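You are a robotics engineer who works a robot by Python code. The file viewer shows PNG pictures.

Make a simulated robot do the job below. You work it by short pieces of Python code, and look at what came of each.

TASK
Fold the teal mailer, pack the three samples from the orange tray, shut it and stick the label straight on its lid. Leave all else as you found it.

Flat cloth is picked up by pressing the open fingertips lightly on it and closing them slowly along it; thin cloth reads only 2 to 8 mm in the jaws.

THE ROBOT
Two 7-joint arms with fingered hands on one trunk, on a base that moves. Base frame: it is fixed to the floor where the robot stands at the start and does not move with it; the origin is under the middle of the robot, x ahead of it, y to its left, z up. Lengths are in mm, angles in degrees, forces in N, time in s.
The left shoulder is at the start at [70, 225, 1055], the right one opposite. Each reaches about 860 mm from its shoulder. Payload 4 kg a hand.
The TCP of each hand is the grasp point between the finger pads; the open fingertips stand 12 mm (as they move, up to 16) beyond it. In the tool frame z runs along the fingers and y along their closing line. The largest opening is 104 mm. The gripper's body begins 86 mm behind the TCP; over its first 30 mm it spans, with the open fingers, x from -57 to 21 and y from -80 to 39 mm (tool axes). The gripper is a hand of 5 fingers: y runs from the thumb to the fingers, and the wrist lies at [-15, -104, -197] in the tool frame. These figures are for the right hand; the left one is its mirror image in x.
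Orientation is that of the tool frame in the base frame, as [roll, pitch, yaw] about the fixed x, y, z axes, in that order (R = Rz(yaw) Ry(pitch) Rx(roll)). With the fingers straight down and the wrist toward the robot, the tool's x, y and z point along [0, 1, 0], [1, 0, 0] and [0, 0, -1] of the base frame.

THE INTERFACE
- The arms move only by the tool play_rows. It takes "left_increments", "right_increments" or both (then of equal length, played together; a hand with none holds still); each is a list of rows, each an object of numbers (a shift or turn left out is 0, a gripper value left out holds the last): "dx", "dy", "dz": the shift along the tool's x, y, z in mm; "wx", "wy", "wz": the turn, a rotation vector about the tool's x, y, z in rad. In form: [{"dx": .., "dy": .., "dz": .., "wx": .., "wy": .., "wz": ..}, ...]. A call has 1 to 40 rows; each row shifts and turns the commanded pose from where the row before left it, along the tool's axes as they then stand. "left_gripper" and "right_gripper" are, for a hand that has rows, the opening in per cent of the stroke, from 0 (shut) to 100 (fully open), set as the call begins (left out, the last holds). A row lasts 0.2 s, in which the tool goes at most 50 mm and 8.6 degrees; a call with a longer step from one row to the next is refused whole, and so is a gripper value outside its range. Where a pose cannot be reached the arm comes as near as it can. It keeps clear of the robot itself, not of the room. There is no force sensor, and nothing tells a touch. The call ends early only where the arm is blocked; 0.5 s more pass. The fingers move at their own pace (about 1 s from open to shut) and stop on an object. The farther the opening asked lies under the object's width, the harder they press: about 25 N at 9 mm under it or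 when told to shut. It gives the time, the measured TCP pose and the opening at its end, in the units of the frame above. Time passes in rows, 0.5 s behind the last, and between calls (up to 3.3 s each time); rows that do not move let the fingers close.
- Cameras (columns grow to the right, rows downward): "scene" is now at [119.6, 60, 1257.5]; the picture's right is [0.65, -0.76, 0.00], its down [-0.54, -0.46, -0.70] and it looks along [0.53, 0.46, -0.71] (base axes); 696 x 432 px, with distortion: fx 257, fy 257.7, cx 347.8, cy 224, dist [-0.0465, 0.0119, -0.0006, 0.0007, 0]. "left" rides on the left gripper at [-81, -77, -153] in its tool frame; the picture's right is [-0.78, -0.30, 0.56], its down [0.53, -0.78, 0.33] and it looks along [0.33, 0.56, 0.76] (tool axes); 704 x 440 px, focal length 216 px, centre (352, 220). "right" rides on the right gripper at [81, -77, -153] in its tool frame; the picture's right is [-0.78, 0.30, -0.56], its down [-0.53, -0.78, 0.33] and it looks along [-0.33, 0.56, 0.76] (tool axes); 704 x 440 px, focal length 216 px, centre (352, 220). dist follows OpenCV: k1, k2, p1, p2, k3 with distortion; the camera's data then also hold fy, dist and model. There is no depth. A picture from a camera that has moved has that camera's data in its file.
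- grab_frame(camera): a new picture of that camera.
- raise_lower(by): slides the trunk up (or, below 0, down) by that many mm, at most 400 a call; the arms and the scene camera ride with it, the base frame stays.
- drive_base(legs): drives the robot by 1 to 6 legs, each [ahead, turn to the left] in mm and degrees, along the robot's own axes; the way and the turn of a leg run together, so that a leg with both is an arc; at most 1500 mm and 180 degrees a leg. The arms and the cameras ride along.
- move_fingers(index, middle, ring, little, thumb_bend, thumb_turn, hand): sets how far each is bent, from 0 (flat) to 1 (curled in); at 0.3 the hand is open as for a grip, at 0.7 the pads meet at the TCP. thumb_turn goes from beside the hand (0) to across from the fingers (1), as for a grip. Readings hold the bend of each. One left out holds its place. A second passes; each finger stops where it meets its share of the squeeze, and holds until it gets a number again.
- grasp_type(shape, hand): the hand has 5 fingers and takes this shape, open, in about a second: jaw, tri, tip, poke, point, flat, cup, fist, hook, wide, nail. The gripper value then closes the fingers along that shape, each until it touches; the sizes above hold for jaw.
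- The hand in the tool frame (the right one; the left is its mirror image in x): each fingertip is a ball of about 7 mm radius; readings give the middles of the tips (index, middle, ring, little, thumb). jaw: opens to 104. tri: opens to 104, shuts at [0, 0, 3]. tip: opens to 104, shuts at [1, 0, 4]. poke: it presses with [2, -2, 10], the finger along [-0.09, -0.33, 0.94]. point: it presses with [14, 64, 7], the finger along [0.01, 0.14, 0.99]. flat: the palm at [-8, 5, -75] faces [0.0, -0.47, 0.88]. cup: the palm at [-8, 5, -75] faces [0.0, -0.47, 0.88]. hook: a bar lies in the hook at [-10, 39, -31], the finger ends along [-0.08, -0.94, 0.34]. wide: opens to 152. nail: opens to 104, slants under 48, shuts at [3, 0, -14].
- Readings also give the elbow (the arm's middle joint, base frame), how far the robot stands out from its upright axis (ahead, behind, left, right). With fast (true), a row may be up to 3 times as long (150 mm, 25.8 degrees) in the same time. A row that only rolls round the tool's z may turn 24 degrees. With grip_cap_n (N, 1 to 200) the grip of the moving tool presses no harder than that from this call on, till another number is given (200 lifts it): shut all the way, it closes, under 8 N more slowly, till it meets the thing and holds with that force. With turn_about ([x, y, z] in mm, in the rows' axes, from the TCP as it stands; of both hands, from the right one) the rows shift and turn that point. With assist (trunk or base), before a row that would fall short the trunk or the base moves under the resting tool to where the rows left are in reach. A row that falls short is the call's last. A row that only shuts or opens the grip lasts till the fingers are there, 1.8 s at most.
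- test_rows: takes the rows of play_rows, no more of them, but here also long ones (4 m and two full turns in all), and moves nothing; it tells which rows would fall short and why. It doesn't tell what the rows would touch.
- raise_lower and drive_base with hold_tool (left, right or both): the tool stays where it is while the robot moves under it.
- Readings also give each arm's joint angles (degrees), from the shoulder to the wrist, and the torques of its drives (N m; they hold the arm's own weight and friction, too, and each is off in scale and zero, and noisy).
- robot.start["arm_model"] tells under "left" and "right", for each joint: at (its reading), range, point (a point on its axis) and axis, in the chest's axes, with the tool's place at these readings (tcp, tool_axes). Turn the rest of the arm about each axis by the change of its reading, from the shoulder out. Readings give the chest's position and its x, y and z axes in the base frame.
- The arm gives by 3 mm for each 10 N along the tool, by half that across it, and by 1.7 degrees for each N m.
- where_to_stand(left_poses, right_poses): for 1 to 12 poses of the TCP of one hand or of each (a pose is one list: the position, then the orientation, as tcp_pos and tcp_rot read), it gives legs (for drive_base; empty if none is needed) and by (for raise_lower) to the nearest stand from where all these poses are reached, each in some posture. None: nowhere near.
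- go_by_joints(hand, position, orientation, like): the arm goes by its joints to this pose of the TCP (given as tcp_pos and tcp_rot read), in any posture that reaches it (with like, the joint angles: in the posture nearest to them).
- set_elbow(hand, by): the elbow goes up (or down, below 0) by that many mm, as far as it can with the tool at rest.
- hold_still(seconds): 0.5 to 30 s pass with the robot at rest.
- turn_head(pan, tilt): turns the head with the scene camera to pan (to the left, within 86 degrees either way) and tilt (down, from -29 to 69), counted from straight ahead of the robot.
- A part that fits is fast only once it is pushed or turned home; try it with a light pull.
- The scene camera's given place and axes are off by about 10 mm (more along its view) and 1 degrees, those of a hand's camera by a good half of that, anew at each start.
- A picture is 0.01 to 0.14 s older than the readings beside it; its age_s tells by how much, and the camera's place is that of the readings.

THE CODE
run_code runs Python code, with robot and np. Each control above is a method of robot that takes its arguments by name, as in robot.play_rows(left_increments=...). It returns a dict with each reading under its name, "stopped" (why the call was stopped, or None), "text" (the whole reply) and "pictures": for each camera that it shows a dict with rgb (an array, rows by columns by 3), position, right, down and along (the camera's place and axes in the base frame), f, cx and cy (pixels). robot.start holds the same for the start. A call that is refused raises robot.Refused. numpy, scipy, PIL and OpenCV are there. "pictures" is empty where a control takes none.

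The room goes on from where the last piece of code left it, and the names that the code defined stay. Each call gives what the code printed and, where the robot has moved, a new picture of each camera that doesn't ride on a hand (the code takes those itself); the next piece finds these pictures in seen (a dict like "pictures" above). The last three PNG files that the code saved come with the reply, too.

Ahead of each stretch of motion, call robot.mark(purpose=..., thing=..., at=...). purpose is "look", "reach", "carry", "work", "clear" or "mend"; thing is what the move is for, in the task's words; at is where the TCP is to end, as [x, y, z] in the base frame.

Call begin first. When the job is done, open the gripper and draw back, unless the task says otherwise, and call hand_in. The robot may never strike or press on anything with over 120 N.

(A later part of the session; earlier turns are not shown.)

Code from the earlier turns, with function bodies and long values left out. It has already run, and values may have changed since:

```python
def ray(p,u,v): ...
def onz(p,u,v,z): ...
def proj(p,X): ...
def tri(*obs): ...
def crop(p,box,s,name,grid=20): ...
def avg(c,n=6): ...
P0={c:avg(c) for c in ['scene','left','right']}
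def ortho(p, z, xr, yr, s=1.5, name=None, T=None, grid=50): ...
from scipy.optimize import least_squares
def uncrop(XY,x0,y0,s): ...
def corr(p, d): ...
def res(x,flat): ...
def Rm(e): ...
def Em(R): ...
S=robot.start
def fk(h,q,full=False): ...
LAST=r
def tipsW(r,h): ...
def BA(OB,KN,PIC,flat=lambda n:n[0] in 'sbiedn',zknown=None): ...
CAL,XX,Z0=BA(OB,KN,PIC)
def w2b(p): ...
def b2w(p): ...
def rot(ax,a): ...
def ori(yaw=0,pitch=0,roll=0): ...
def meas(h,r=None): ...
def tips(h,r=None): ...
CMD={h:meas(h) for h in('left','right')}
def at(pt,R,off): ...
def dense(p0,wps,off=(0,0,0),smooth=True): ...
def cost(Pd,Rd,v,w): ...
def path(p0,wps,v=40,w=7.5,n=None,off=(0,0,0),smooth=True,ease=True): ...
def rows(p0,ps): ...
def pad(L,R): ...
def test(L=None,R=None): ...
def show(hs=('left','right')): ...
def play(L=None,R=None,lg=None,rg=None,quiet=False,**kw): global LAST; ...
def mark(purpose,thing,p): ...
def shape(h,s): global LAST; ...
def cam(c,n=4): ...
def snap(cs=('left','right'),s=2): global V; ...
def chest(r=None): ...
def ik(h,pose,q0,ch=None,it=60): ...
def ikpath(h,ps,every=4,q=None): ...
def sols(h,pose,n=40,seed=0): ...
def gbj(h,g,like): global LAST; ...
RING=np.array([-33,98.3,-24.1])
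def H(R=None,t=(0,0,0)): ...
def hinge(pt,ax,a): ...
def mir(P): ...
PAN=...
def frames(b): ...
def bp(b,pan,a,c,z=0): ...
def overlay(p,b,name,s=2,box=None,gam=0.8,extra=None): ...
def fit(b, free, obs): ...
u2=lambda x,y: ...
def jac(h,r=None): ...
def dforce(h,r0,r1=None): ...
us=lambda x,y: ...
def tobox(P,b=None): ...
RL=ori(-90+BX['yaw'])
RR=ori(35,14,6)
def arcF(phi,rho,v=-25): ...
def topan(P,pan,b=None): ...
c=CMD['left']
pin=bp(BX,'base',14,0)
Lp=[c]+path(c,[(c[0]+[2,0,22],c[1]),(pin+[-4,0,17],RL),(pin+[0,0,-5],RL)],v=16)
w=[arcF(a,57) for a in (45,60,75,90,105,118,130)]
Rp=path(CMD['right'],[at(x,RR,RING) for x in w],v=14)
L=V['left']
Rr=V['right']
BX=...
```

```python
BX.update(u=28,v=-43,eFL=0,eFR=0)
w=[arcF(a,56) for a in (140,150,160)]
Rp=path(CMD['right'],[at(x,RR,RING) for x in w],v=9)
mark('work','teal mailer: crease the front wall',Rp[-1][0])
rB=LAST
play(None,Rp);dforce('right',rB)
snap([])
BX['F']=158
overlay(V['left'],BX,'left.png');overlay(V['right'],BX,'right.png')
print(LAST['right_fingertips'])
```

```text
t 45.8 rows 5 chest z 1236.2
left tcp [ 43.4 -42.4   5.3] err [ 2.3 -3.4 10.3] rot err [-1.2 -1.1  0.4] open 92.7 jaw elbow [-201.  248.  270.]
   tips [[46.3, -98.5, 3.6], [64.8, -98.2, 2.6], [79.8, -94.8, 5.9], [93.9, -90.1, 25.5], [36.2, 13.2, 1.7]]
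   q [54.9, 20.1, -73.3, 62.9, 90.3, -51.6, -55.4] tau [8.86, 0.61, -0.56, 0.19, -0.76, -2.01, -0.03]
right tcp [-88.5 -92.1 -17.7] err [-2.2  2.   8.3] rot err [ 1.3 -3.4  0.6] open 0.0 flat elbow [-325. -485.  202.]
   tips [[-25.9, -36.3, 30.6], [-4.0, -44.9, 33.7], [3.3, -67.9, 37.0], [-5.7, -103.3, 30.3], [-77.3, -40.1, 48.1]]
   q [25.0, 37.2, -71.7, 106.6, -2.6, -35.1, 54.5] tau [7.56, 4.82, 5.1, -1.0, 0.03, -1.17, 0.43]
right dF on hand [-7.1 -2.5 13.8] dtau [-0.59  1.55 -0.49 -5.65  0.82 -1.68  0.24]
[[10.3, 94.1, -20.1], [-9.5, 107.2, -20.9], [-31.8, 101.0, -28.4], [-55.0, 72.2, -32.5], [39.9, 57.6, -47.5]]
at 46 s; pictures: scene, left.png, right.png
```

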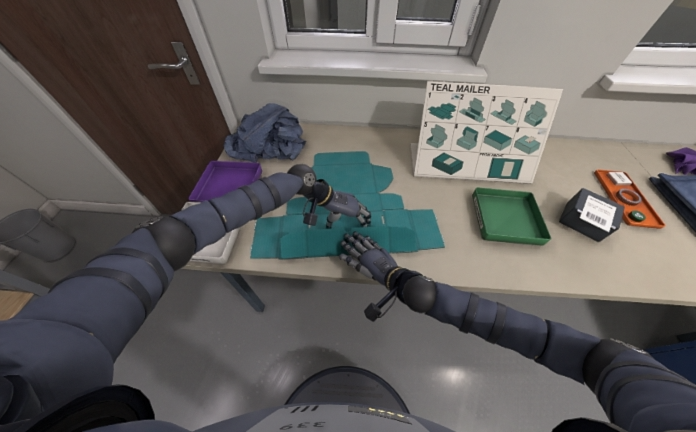

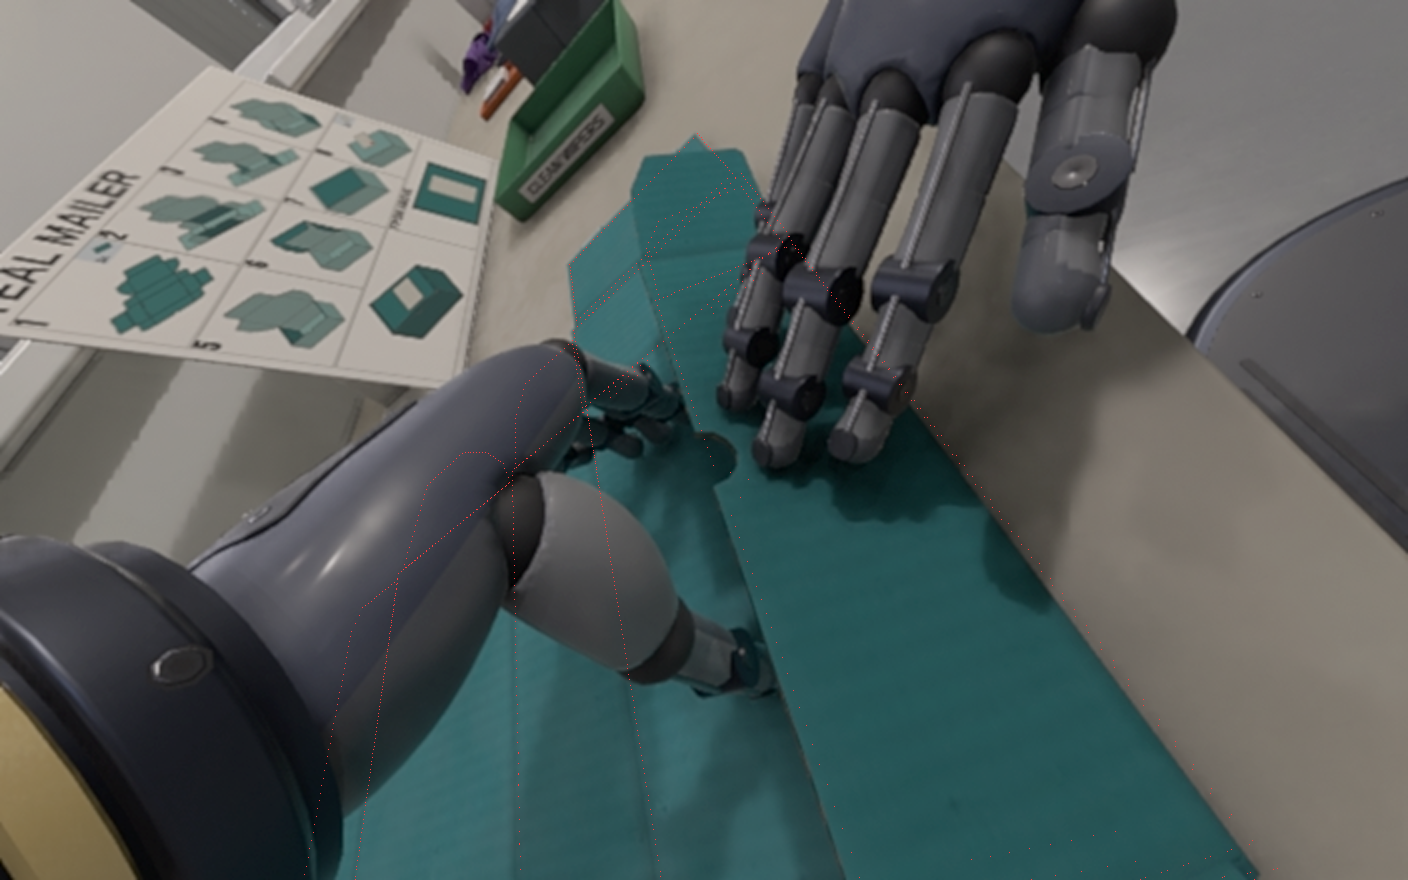

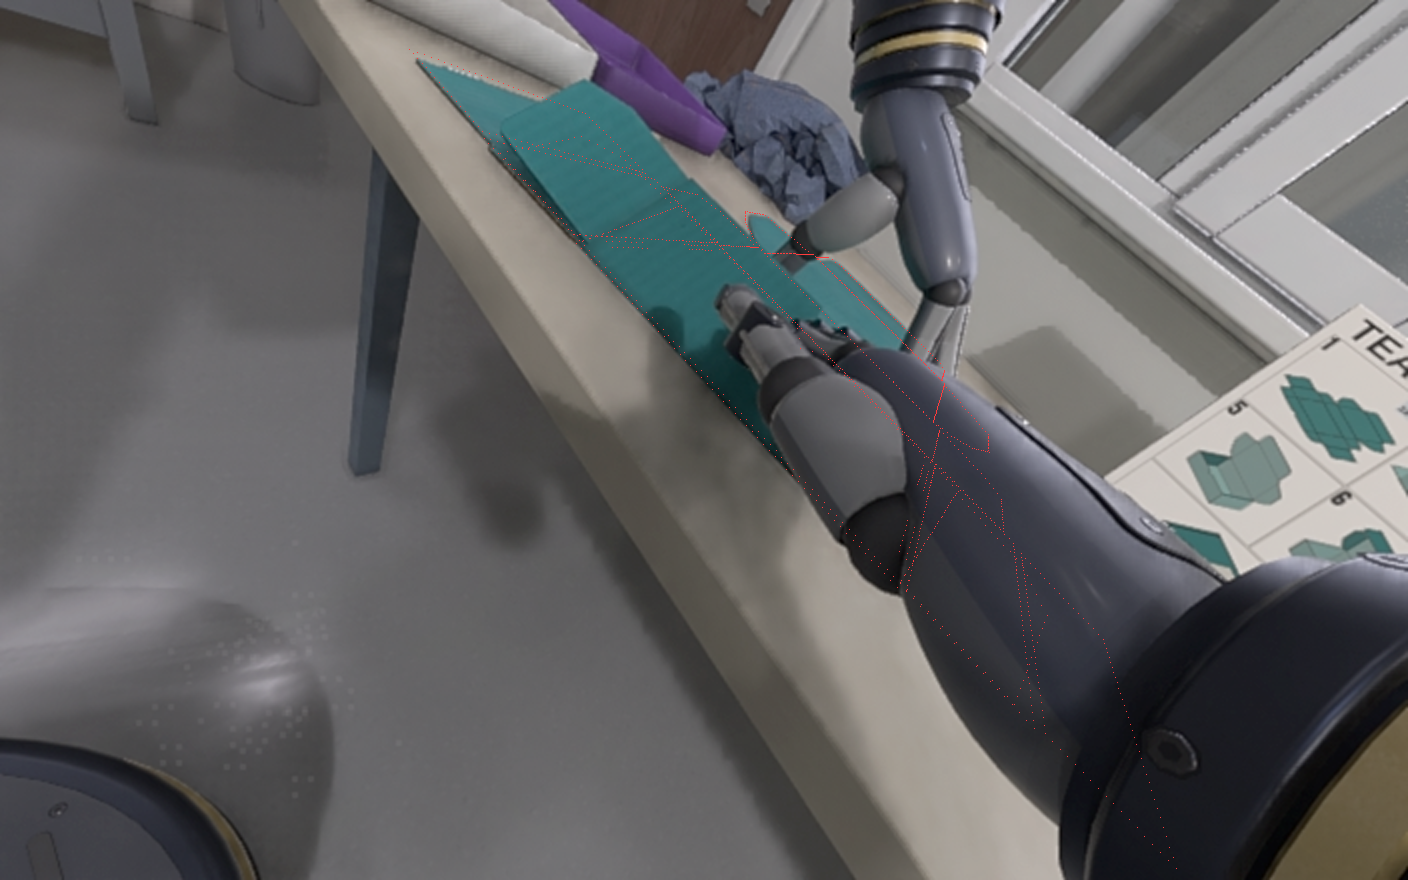

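```python
L=V['left'];Rr=V['right']
BX=fit(BX,['F','eFL','eFR'],[(L,'F',-152,11,u2(714,487)),(L,'eFR',-134,-188,u2(642,157)),(L,'eFR',-80,-188,u2(738,149)),(Rr,'eFL',-134,188,u2(587,80)),(Rr,'eFL',-80,188,u2(502,122)),(Rr,'F',-152,117,u2(692,179)),(Rr,'F',-152,11,u2(821,307))])
w=[arcF(a,58) for a in (140,120,100,80)]+[bp(BX,'base',-118,-45,45)]
Rp=path(CMD['right'],[at(x,RR,RING) for x in w],v=22)
mark('clear','teal mailer front wall',Rp[-1][0])
play(None,Rp)
snap([])
BX.update(F=80,eFL=0,eFR=0)
overlay(V['left'],BX,'left.png');overlay(V['right'],BX,'right.png')
```

```text
{'F': 143.0, 'eFL': -14.4, 'eFR': -16.6} res [5.9 3.9 3.2 4.7 5.4 4.1 4.3]
t 47.7 rows 7 chest z 1235.5
left tcp [ 45.3 -44.7   6.5] err [ 4.1 -5.6 11.5] rot err [-1.7 -0.9  0.2] open 92.8 jaw elbow [-198.  248.  273.]
   tips [[47.9, -100.8, 5.2], [64.7, -98.2, 4.9], [81.4, -97.1, 7.4], [95.7, -92.3, 26.9], [36.3, 11.3, 2.7]]
   q [55.0, 20.2, -73.1, 63.1, 90.5, -51.6, -55.4] tau [7.55, 2.94, -0.81, -0.46, -1.33, -1.81, -0.2]
right tcp [-177.  -129.9    2.5] err [-0.5 -2.2  1.2] rot err [ 0.  -0.4  0.1] open 0.0 flat elbow [-372. -530.  224.]
   tips [[-111.8, -73.0, 47.2], [-90.4, -83.3, 43.5], [-87.9, -108.1, 39.9], [-91.5, -139.5, 47.2], [-161.9, -76.5, 66.4]]
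   q [15.9, 47.7, -71.9, 123.8, -9.0, -42.4, 58.8] tau [6.16, 4.02, 3.72, 5.38, -0.64, 0.61, 0.05]
at 48 s; pictures: scene, left.png, right.png
```

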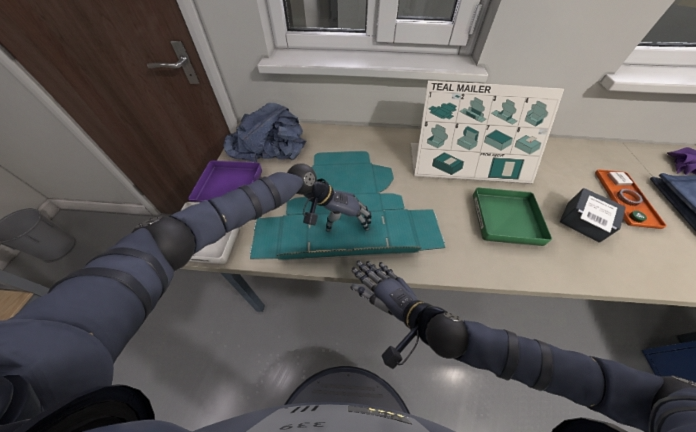

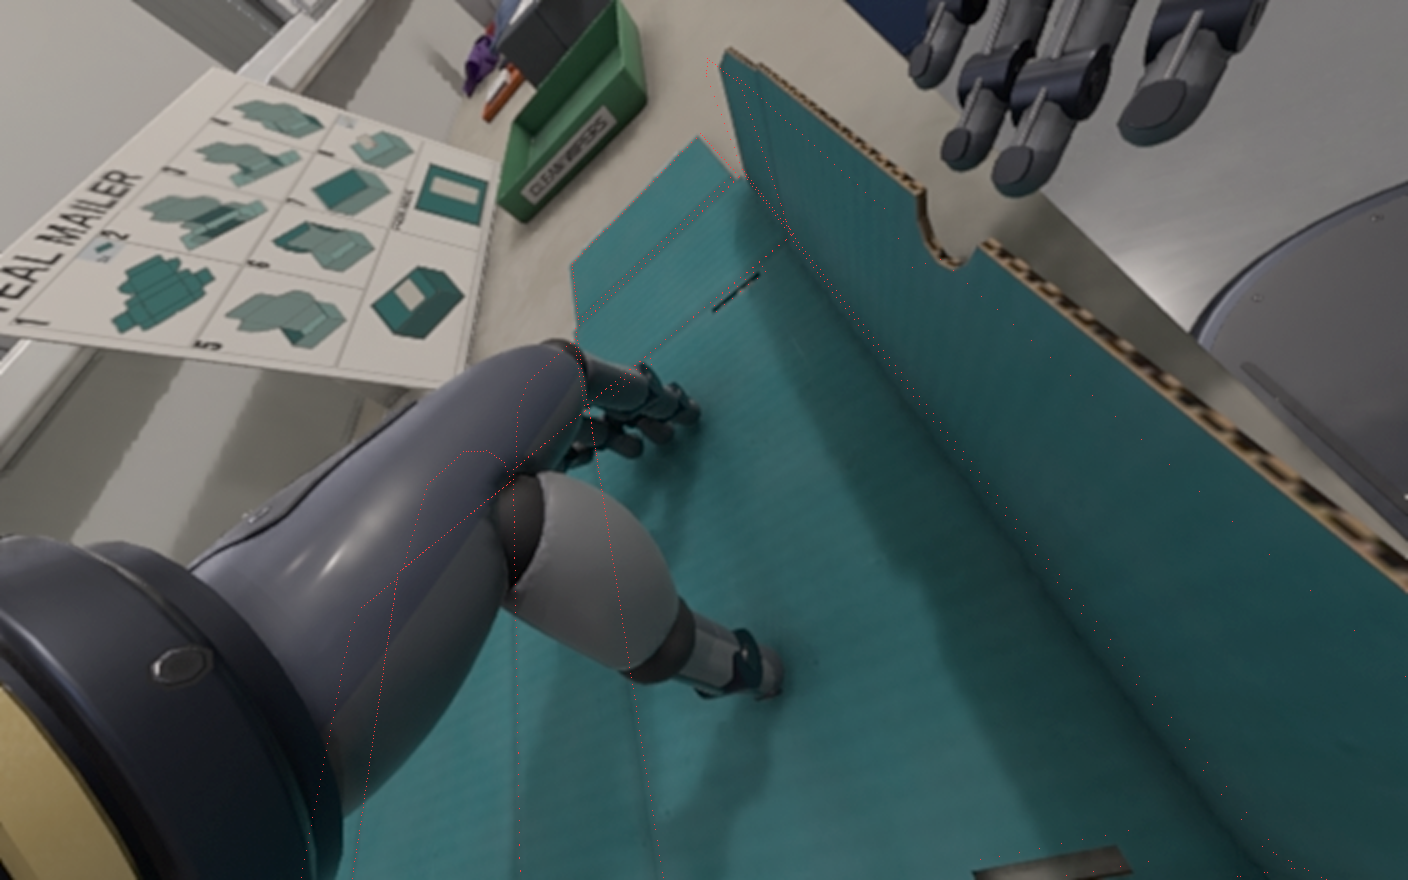

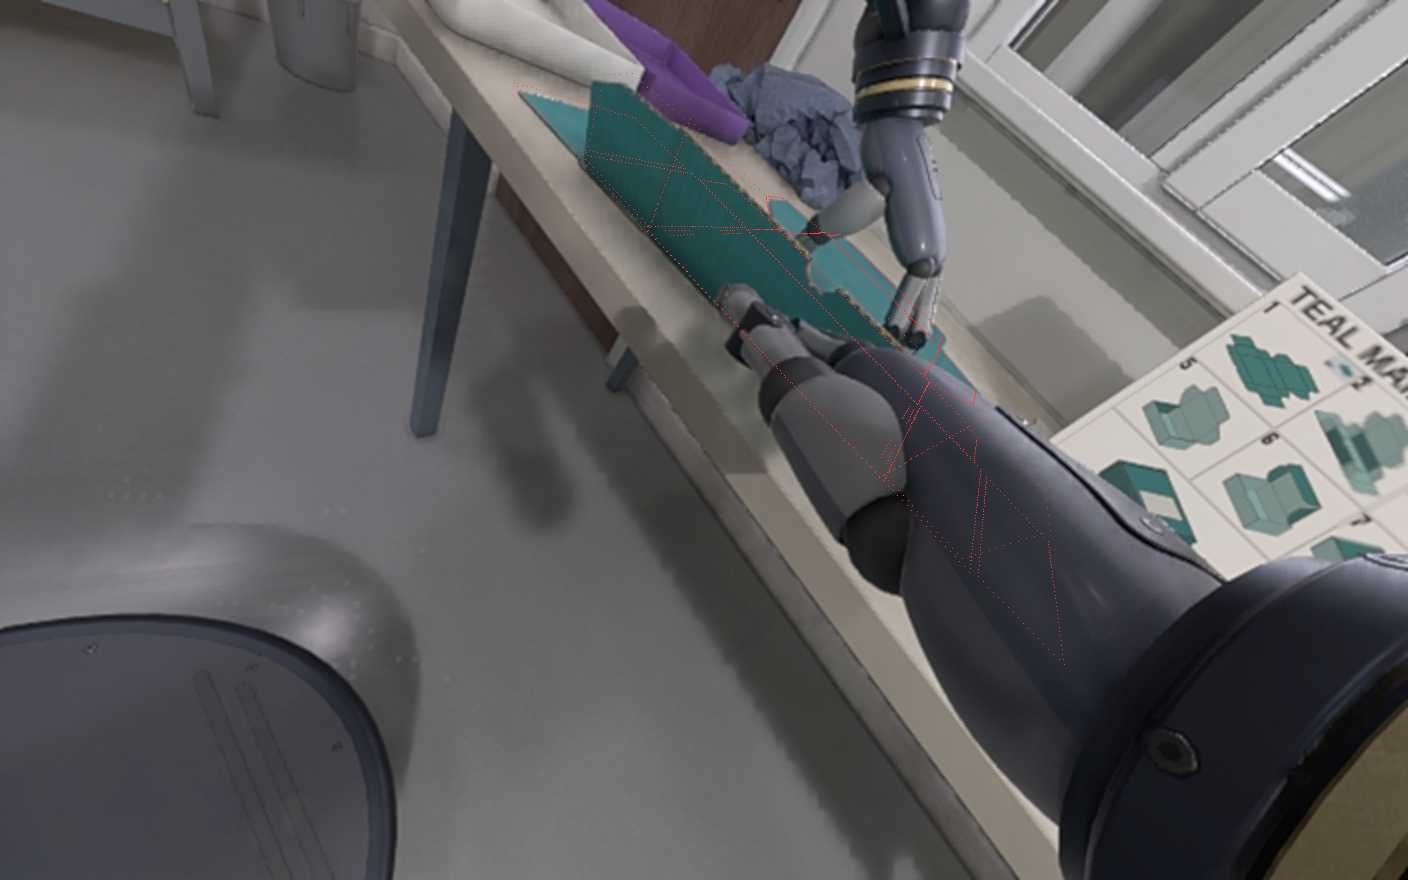

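```python
L=V['left'];Rr=V['right']
BX=fit(BX,['u','v','yaw','F'],[(L,'F',-152,11,u2(979,246)),(L,'F',-152,-11,u2(915,197)),(L,'iR',-70,-278,u2(699,136)),(L,'iR',70,-278,u2(571,267)),(L,'base',-40,-113.5,u2(736,292)),(L,'base',-40,113.5,u2(1052,873)),(L,'base',-76.5,117,u2(1262,868))][:6])
def toolview(p,h,axis,val,name,s=3):
    # picture projected on a plane of the tool frame
    P,R=meas(h)
    if axis=='x': T=H(R@np.array([[0,0,1],[0,-1,0],[-1,0,0.]]),P+R@[val,0,0]);return ortho(p,0,(-30,260),(-130,170),s,name,T,grid=20)
toolview(Rr,'left','x',-6,'a.png')
# P0 scene: the open left hand from the side
Pq=corr(P0['scene'],CAL['scene']);P,R=np.array(S['left_tcp_pos']),Rm(S['left_tcp_rot'])
_=ortho(Pq,0,(-30,260),(-130,170),3,'b.png',H(R@np.array([[0,0,1],[0,-1,0],[-1,0,0.]]),P+R@[-6,0,0]),grid=20)
P,R=meas('right');d=np.array([0,.88,.47]);n=np.array([0,.47,-.88])
_=ortho(V['scene'],0,(-300,20),(-130,170),3,'c.png',H(R@np.stack([d,[1,0,0],n],1),P+R@[0,106,-19]),grid=20)
```

```text
{'u': 30.0, 'v': -41.1, 'yaw': 8.3, 'F': 73.2} res [0.7 0.6 0.3 0.7 0.5 0.6]
at 48 s; pictures: a.png, b.png, c.png
```

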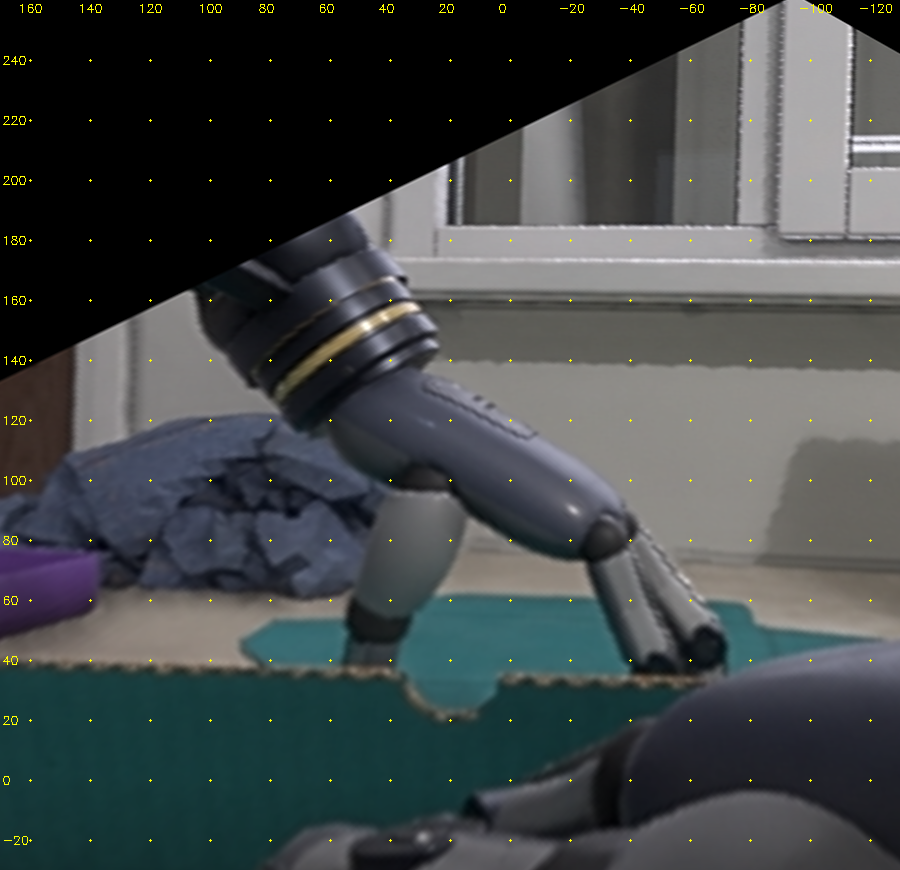

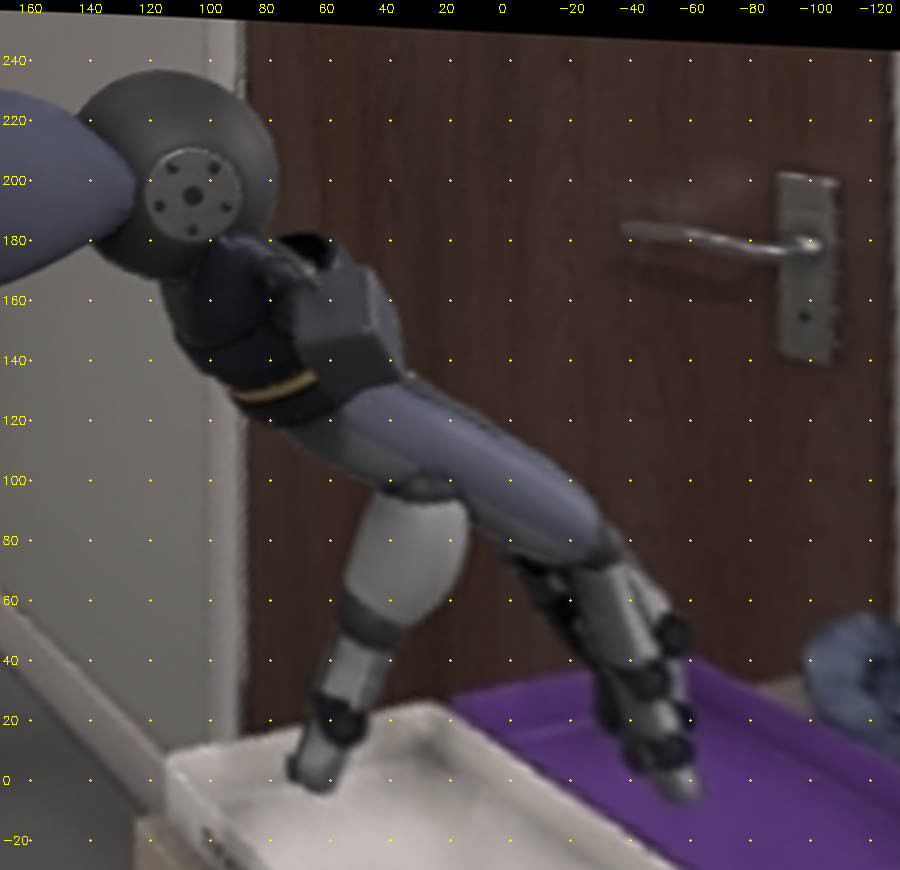

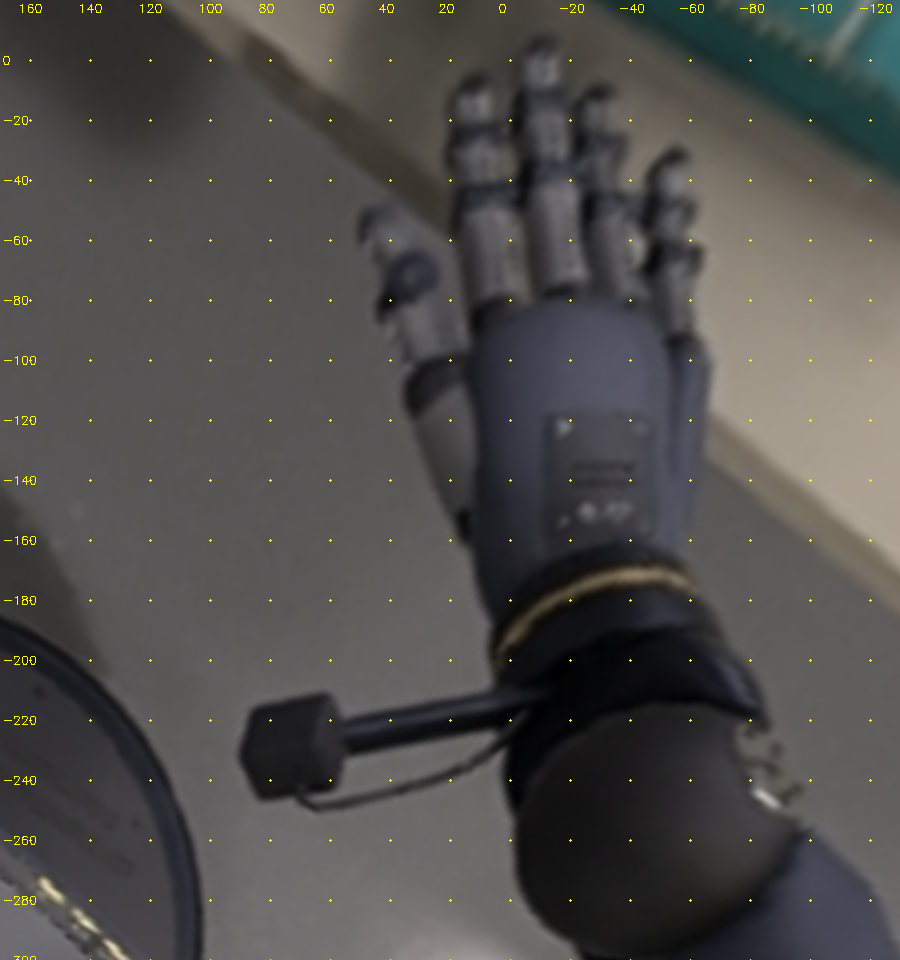

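```python
MCP=np.array([[6,31,-79],[-12,34,-81],[-30,30,-78],[-47,22,-80.]]);SEG=np.array([[45,25,16],[47,29,19],[44,27,18],[35,21,16.]])
def chain(base,tip,seg,bulge):
    d=tip-base;D=np.linalg.norm(d);e=d/D;n=bulge-e*(bulge@e);n/=np.linalg.norm(n)
    bs=np.linspace(0,2,200);pts=None
    xy=lambda b:np.cumsum(np.stack([seg*np.cos([0,b,1.7*b]),-seg*np.sin([0,b,1.7*b])],1),0)
    b=bs[np.argmin([abs(np.linalg.norm(xy(b)[-1])-D) for b in bs])];q=xy(b);a=-np.arctan2(q[-1,1],q[-1,0]);sc=D/np.linalg.norm(q[-1])
    q=q@np.array([[np.cos(a),np.sin(a)],[-np.sin(a),np.cos(a)]])*sc
    return np.vstack([base,base+q[:,:1]*e+q[:,1:]*n])
def handmodel(h,ft):
    ft=np.array(ft,float).copy()
    if h=='left': ft[:,0]*=-1
    C=[];r=[];nm=[]
    def cap(a,b,ra,rb,name):
        k=max(2,int(np.linalg.norm(b-a)/5)+1)
        for t in np.linspace(0,1,k): C.append(a+(b-a)*t);r.append(ra+(rb-ra)*t);nm.append(name)
    for i,n in enumerate(['index','middle','ring','little']):
        d=ft[i]-MCP[i];J=chain(MCP[i],ft[i],SEG[i],np.array([0,d[2],-d[1]]))
        cap(J[0],J[1],9.5,9,n+'1');cap(J[1],J[2],9,8,n+'2');cap(J[2],J[3],7.5,7,n+'3');nm[-1]=n+'T'
        cap(MCP[i]+[0,-8,-6],np.array([-17+(MCP[i][0]+20)*.6,-45,-122]),12,15,'palm')
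    tb=np.array([2,-29,-99.]);d=ft[4]-tb;J=chain(tb,ft[4],np.array([50,33,23.]),np.array([0.5*max(0,ft[4][0])/20,-d[2],d[1]]))
    m=(J[0]+J[1])/2;cap(J[0],m,11,15,'thumb1');cap(m,J[1],15,10,'thumb1');cap(J[1],J[2],10,9,'thumb2');cap(J[2],J[3],8.5,7.5,'thumb3');nm[-1]='thumbT'
    cap(np.array([-15,-55,-143.]),np.array([-15,-106,-199.]),32,39,'wrist');cap(np.array([10,-80,-165.]),np.array([70,-80,-165.]),8,8,'cam');cap(np.array([80,-79,-158.]),np.array([84,-85,-168.]),20,20,'cam')
    C=np.array(C)
    if h=='left': C[:,0]*=-1
    return C,np.array(r),np.array(nm)
def polydist(Q,poly):
    P=np.array(poly,float);A=P;B=np.roll(P,-1,0);xy=Q[:,:2]
    e=B-A;t=np.clip(((xy[:,None]-A)*e).sum(2)/(e*e).sum(1),0,1);d=np.linalg.norm(xy[:,None]-(A+t[...,None]*e),axis=2).min(1)
    c=((A[:,1]>xy[:,1:])!=(B[:,1]>xy[:,1:]))&(xy[:,:1]<A[:,0]+e[:,0]*(xy[:,1:]-A[:,1])/np.where(e[:,1]==0,1e-9,e[:,1]))
    d=np.where(c.sum(1)%2==1,0,d);return np.hypot(d,Q[:,2]+1.5)-1.5
OBST={'table':([-116.5,-3000,-30],[600,470,-3.5]),'white':([-105,283,-4],[85,470,45]),'purple':([88,283,-4],[275,470,40]),'green':([35,-650,-4],[235,-450,42]),'card':([288,-690,-4],[480,-258,340]),'cloth':([330,155,-4],[600,470,90])}
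def boxdist(Q,lo,hi):
    lo=np.array(lo);hi=np.array(hi);d=np.maximum(lo-Q,Q-hi);return np.linalg.norm(np.maximum(d,0),axis=1)+np.minimum(d.max(1),0)
def clear(hm,pose,b,other=None,T=None):
    C,r,nm=hm;W=pose[0]+C@pose[1].T;out={};T=T or frames(b)
    for k,v in PAN.items():
        Q=(W-T[k][:3,3])@T[k][:3,:3];d=polydist(Q,v[3])-r;i=d.argmin();out[k]=(round(float(d[i]),1),str(nm[i]))
    for k,(lo,hi) in OBST.items():
        d=boxdist(W,lo,hi)-r;i=d.argmin();out[k]=(round(float(d[i]),1),str(nm[i]))
    if other is not None:
        (C2,r2,n2),p2=other;W2=p2[0]+C2@p2[1].T;d=np.linalg.norm(W[:,None]-W2,axis=2)-r[:,None]-r2;i,j=np.unravel_index(d.argmin(),d.shape);out['hand']=(round(float(d[i,j]),1),str(nm[i]+'/'+n2[j]))
    return out
def near(o,lim=12): return {k:v for k,v in o.items() if v[0]<lim}
def HM(h): return handmodel(h,LAST[h+'_fingertips'])
def touch(hm,R,off,b,pan,a,c,side=-1):
    # put tool point off over panel point (a,c), on side -1 (outer) or 1 (inner), first contact
    T=frames(b)[pan];n=T[:3,2]*side;p=(T@[a,c,-1.5,1])[:3]-R@np.array(off);C,r,nm=hm
    for s in np.arange(90,0,-0.5):
        Q=(p+n*s+C@R.T-T[:3,3])@T[:3,:3];d=polydist(Q,PAN[pan][3])-r
        if d.min()<=0: break
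    return (p+n*s,R),str(nm[d.argmin()]),Q[d.argmin()].round()
FLAT=np.array([[11.3,92.3,-19.6],[-10.6,106,-19.1],[-33,98.3,-24.1],[-54.8,72.3,-32.7],[39.9,57.6,-47.5]])
hmF=handmodel('right',FLAT);oth=(HM('left'),meas('left'))
for name,fo in [('a',lambda al:ori(8+40+al*.45,-10)),('b',lambda al:ori(8+50+al*.4,0,20)),('c',lambda al:ori(8+40+al*.45,-20))]:
    print(name)
    for al in (0,30,60,90,120,150):
        b=dict(BX,eFR=al);pose,who,Q=touch(hmF,fo(al),FLAT[1],b,'eFR',-122,-165)
        print(al,pose[0].round(),who,Q,near(clear(hmF,pose,b,oth)))
```

```text
a
0 [-133. -293.   36.] ringT [-125. -187.  -10.] {'eFR': (-0.1, 'ringT')}
30 [ -83. -305.   46.] ringT [-124. -189.  -10.] {'eFR': (-0.2, 'ringT')}
60 [ -40. -297.   52.] middleT [-122. -165.  -10.] {'eFR': (-0.0, 'middleT')}
90 [  -9. -278.   56.] middleT [-122. -165.  -10.] {'eFR': (-0.5, 'middleT')}
120 [  11. -254.   55.] middleT [-122. -165.  -10.] {'eFR': (-0.5, 'middleT')}
150 [  22. -232.   52.] indexT [-130. -141.  -10.] {'F': (10.5, 'indexT'), 'eFR': (-0.2, 'indexT')}
b
0 [-124. -301.   22.] ring3 [-120. -189.  -10.] {'eFR': (-0.0, 'ring3')}
30 [ -74. -309.   32.] ringT [-114. -188.  -10.] {'eFR': (-0.1, 'ringT')}
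60 [ -33. -298.   39.] middleT [-122. -165.  -10.] {'eFR': (-0.0, 'middleT')}
90 [  -4. -278.   42.] middleT [-122. -165.  -10.] {'eFR': (-0.5, 'middleT')}
120 [  13. -253.   41.] middleT [-122. -165.  -10.] {'eFR': (-0.0, 'middleT')}
150 [  18. -230.   37.] indexT [-134. -142.  -10.] {'F': (11.2, 'indexT'), 'eFR': (-0.2, 'indexT')}
c
0 [-134. -292.   54.] ring3 [-138. -187.  -10.] {'eFR': (-0.1, 'ring3')}
30 [ -83. -304.   64.] ring3 [-131. -190.  -10.] {'eFR': (-0.2, 'ring3')}
60 [ -40. -295.   71.] middleT [-122. -165.  -10.] {'eFR': (-0.0, 'middleT')}
90 [  -8. -277.   74.] middleT [-122. -165.  -10.] {'eFR': (-0.0, 'middleT')}
120 [  11. -253.   74.] middleT [-122. -165.  -10.] {'eFR': (-0.0, 'middleT')}
150 [  22. -230.   70.] indexT [-132. -141.  -10.] {'F': (11.0, 'indexT'), 'eFR': (-0.1, 'indexT')}
at 48 s; pictures: none, as the robot has not moved
```

```python
fo=lambda al:ori(8+40+max(al,0)*.42,-8)
W_=[]
for al in (0,20,40,60,80,100,120,140,158):
    b=dict(BX,eFR=al);pose,who,Q=touch(hmF,fo(al),FLAT[1],b,'eFR',-116+al*.06,-150-min(al,60)*.25-max(0,al-120)*.2)
    print(al,pose[0].round(),who,Q,near(clear(hmF,pose,b,oth)));W_.append(pose)
pre=(W_[0][0]+[-18,5,0],W_[0][1])
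Rp=path(CMD['right'],[pre]+W_,v=24,off=FLAT[1])
for p_ in Rp[:8]: print(near(clear(hmF,p_,BX,oth),8))
test(None,Rp)
```

```text
0 [-133. -278.   27.] ringT [-119. -172.  -10.] {'eFR': (-0.3, 'ringT')}
20 [-102. -293.   31.] ringT [-117. -178.  -10.] {'eFR': (-0.1, 'ringT')}
40 [ -70. -298.   36.] ringT [-115. -184.  -10.] {'eFR': (-0.1, 'ringT')}
60 [ -40. -295.   39.] middleT [-112. -165.  -10.] {'eFR': (-0.0, 'middleT')}
80 [ -19. -284.   41.] middleT [-111. -165.  -10.] {'eFR': (-0.0, 'middleT')}
100 [  -3. -270.   40.] middleT [-110. -165.  -10.] {'eFR': (-0.0, 'middleT')}
120 [   8. -254.   38.] middleT [-109. -165.  -10.] {'eFR': (-0.5, 'middleT')}
140 [  19. -237.   36.] indexT [-116. -145.  -10.] {'eFR': (-0.2, 'indexT')}
158 [  25. -222.   33.] indexT [-114. -149.  -10.] {'F': (6.3, 'thumbT'), 'eFR': (-0.1, 'indexT')}
{}
{}
{}
{}
{}
{}
{}
{'eFR': (-5.3, 'ringT')}
18 rows: every row is in reach
right fingertips at the last pose, as now bent (base frame): [[594.0, 234.0, 828.0], [603.0, 256.0, 822.0], [627.0, 262.0, 824.0], [656.0, 263.0, 842.0], [594.0, 190.0, 858.0]]
at 48 s; pictures: scene
```

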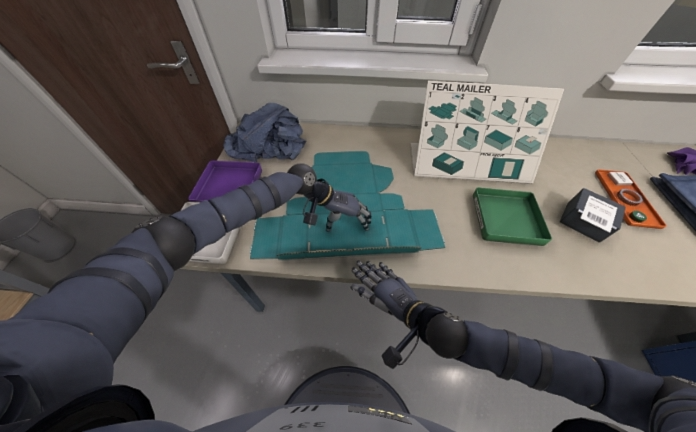

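```python
mark('work','teal mailer: right front ear',Rp[-1][0])
play(None,Rp)
snap([])
BX['eFR']=150
overlay(V['left'],BX,'left.png');overlay(V['right'],BX,'right.png')
```

```text
t 52.6 rows 18 chest z 1235.5
left tcp [ 45.  -44.7   6.4] err [ 3.8 -5.6 11.4] rot err [-1.4 -0.8  0.2] open 92.6 jaw elbow [-199.  247.  274.]
   tips [[47.6, -100.8, 4.8], [65.0, -99.5, 4.4], [81.1, -97.2, 7.0], [95.4, -92.5, 26.5], [36.0, 11.4, 2.9]]
   q [55.8, 20.4, -74.6, 63.3, 91.5, -51.0, -55.1] tau [8.15, 2.46, -0.8, -0.8, -1.32, -1.66, -0.19]
right tcp [  23.9 -222.6   34. ] err [-0.7 -1.   0.6] rot err [ 0.1 -0.  -0. ] open 96.0 flat elbow [-179. -448.  328.]
   tips [[-28.3, -135.4, 50.2], [-10.2, -120.2, 39.6], [13.7, -121.8, 40.3], [41.3, -129.9, 56.7], [-38.7, -181.1, 73.1]]
   q [65.7, 30.9, -84.7, 65.4, 104.2, -70.6, -86.6] tau [15.57, 1.8, 6.2, 0.91, 0.63, -0.01, 0.08]
at 55 s; pictures: scene, left.png, right.png
```

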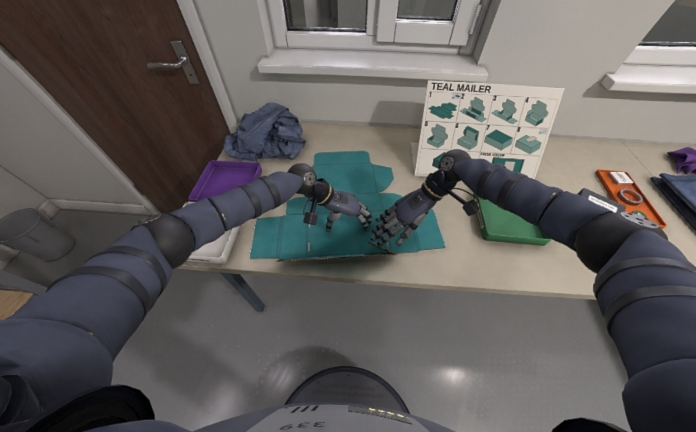

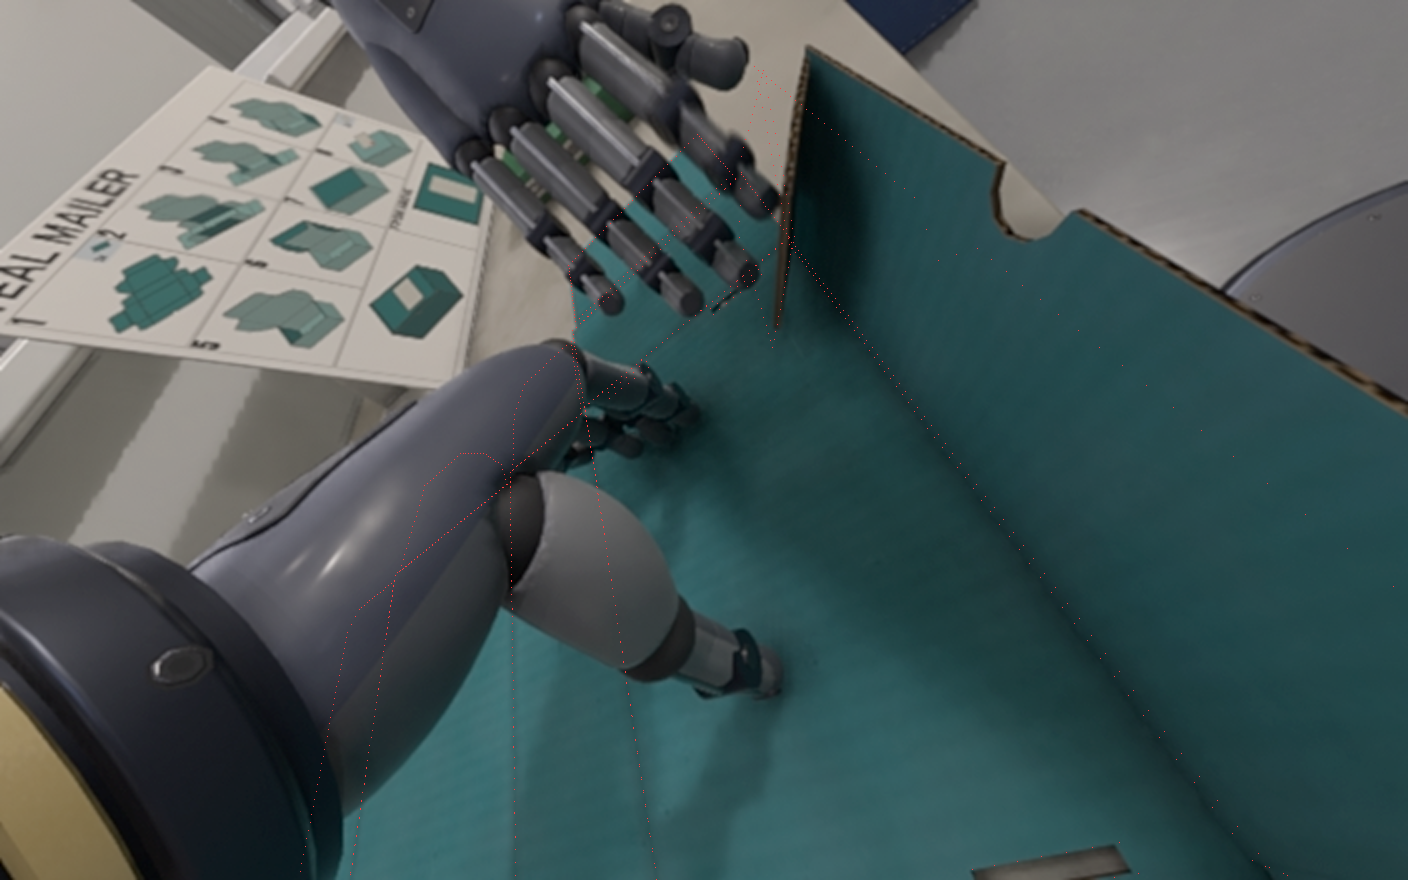

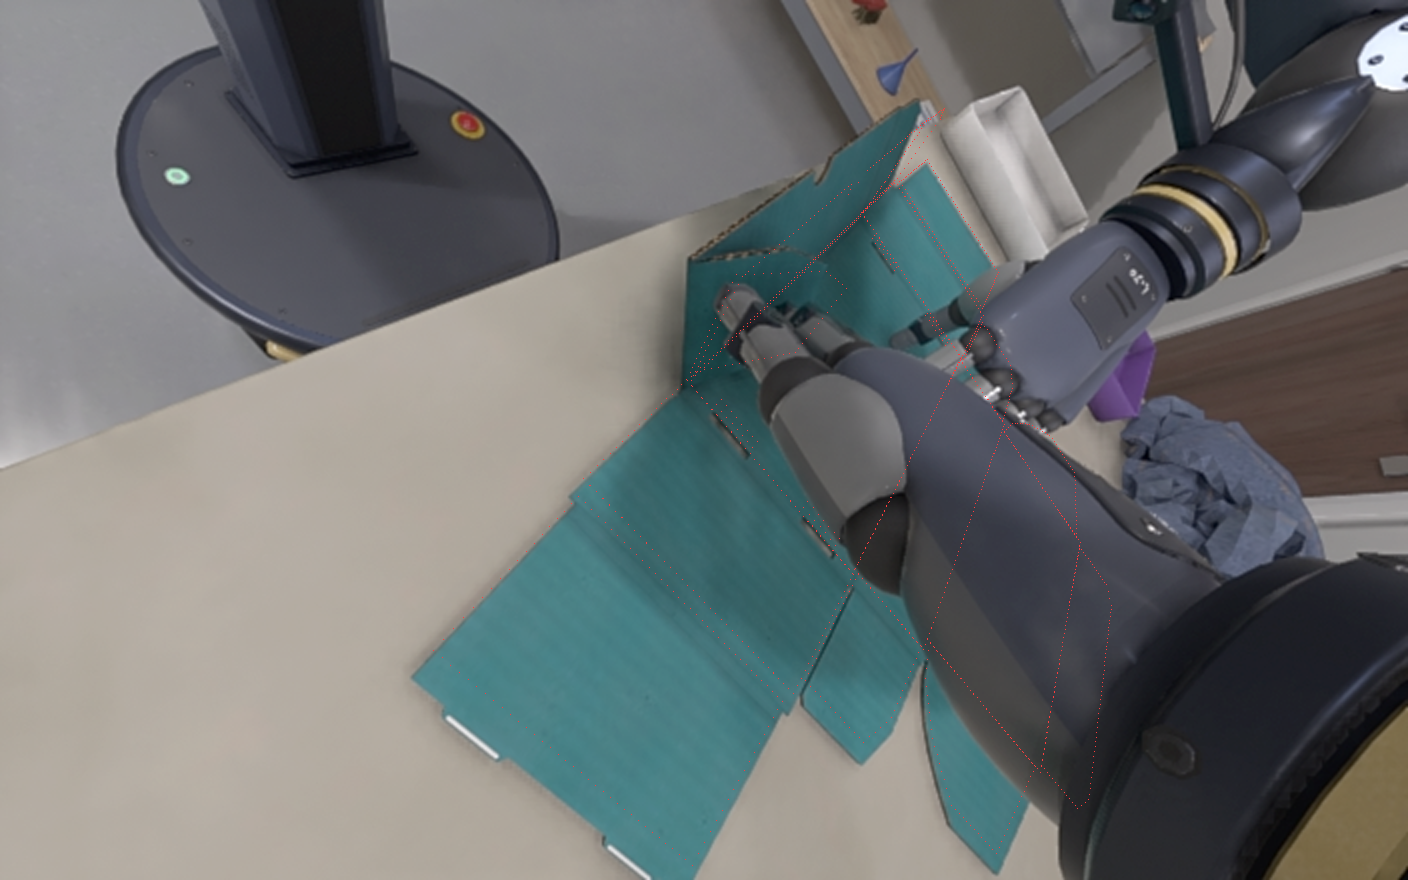

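```python
def recam(p,c,d):  # extra correction on an already corrected picture
    return corr(p,d)
def calfit(b,free,obs,prior=(.004,2.5),wt=1.0):
    # obs: (camera name,panel,a,c,uv); fits box values and small camera corrections together
    cs=sorted({o[0] for o in obs})
    def res(x):
        bb=dict(b);bb.update(zip(free,x));T=frames(bb);D=x[len(free):].reshape(-1,6);Q={c:corr(V[c],D[i]) for i,c in enumerate(cs)}
        return np.concatenate([(proj(Q[cn],(T[k]@np.array([a,c,0,1.]))[:3])[0]-uv)/0.7 for cn,k,a,c,uv in obs]+[(D/([prior[0]]*3+[prior[1]]*3)).ravel(),(x[:len(free)]-np.array([b[f] for f in free]))*0.003])
    s=least_squares(res,np.r_[[b[f] for f in free],np.zeros(6*len(cs))],loss='soft_l1',x_scale='jac');bb=dict(b);bb.update(zip(free,[round(float(x),1) for x in s.x]))
    D=s.x[len(free):].reshape(-1,6)
    print({f:bb[f] for f in free},'res',(np.linalg.norm(s.fun[:2*len(obs)].reshape(-1,2),axis=1)*.7).round(1))
    for c,d in zip(cs,D): print(c,np.degrees(d[:3]).round(2),d[3:].round(1))
    return bb,dict(zip(cs,D))
obs=[('left','F',-152,11,u2(1074,212)),('left','F',-152,-11,u2(997,165)),('left','F',-152,-117,u2(808,50)),('left','base',-40,113.5,u2(1051,871)),
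('right','iR',-70,-278,u2(411,677)),('right','oR',-77,-197,u2(569,496)),('right','oR',77,-197,u2(787,715)),('right','base',-40,-113.5,u2(732,436)),('right','base',40,-113.5,u2(818,538)),('right','base',-40,113.5,u2(884,256)),('right','eBR',134,-188,u2(861,765)),('right','dR',271,-176,u2(997,874)),('right','iL',-70,278,u2(926,165)),
('right','F',-152,-117,u2(691,259)),('right','F',-152,-11,u2(813,170)),('right','F',-152,11,u2(831,158)),('right','eFR',-147,-166,u2(779,250)),('left','eFR',-80,-188,u2(778,327))]
BX,D=calfit(BX,['u','v','yaw','F','eFR'],obs)
overlay(corr(V['right'],D['right']),BX,'right.png');overlay(corr(V['left'],D['left']),BX,'left.png')
print(topan(tips('right'),'eFR').round(1))
```

```text
{'u': 30.6, 'v': -46.5, 'yaw': 8.3, 'F': 57.7, 'eFR': 151.6} res [0.6 1.  0.9 0.6 0.6 0.7 0.7 0.9 0.4 1.6 1.1 0.5 0.9 0.8 0.7 0.3 4.8 2.6]
left [ 0.28 -0.15  0.05] [-1.2 -3.8  2.3]
right [ 0.16 -0.16 -0.03] [ 1.4 -3.1  2.8]
[[-117.3 -165.3  -12. ]
 [ -97.6 -181.6  -16. ]
 [ -85.7 -186.8  -36.1]
 [ -85.6 -190.9  -69. ]
 [-145.7 -125.9  -30.9]]
at 55 s; pictures: right.png, left.png
```

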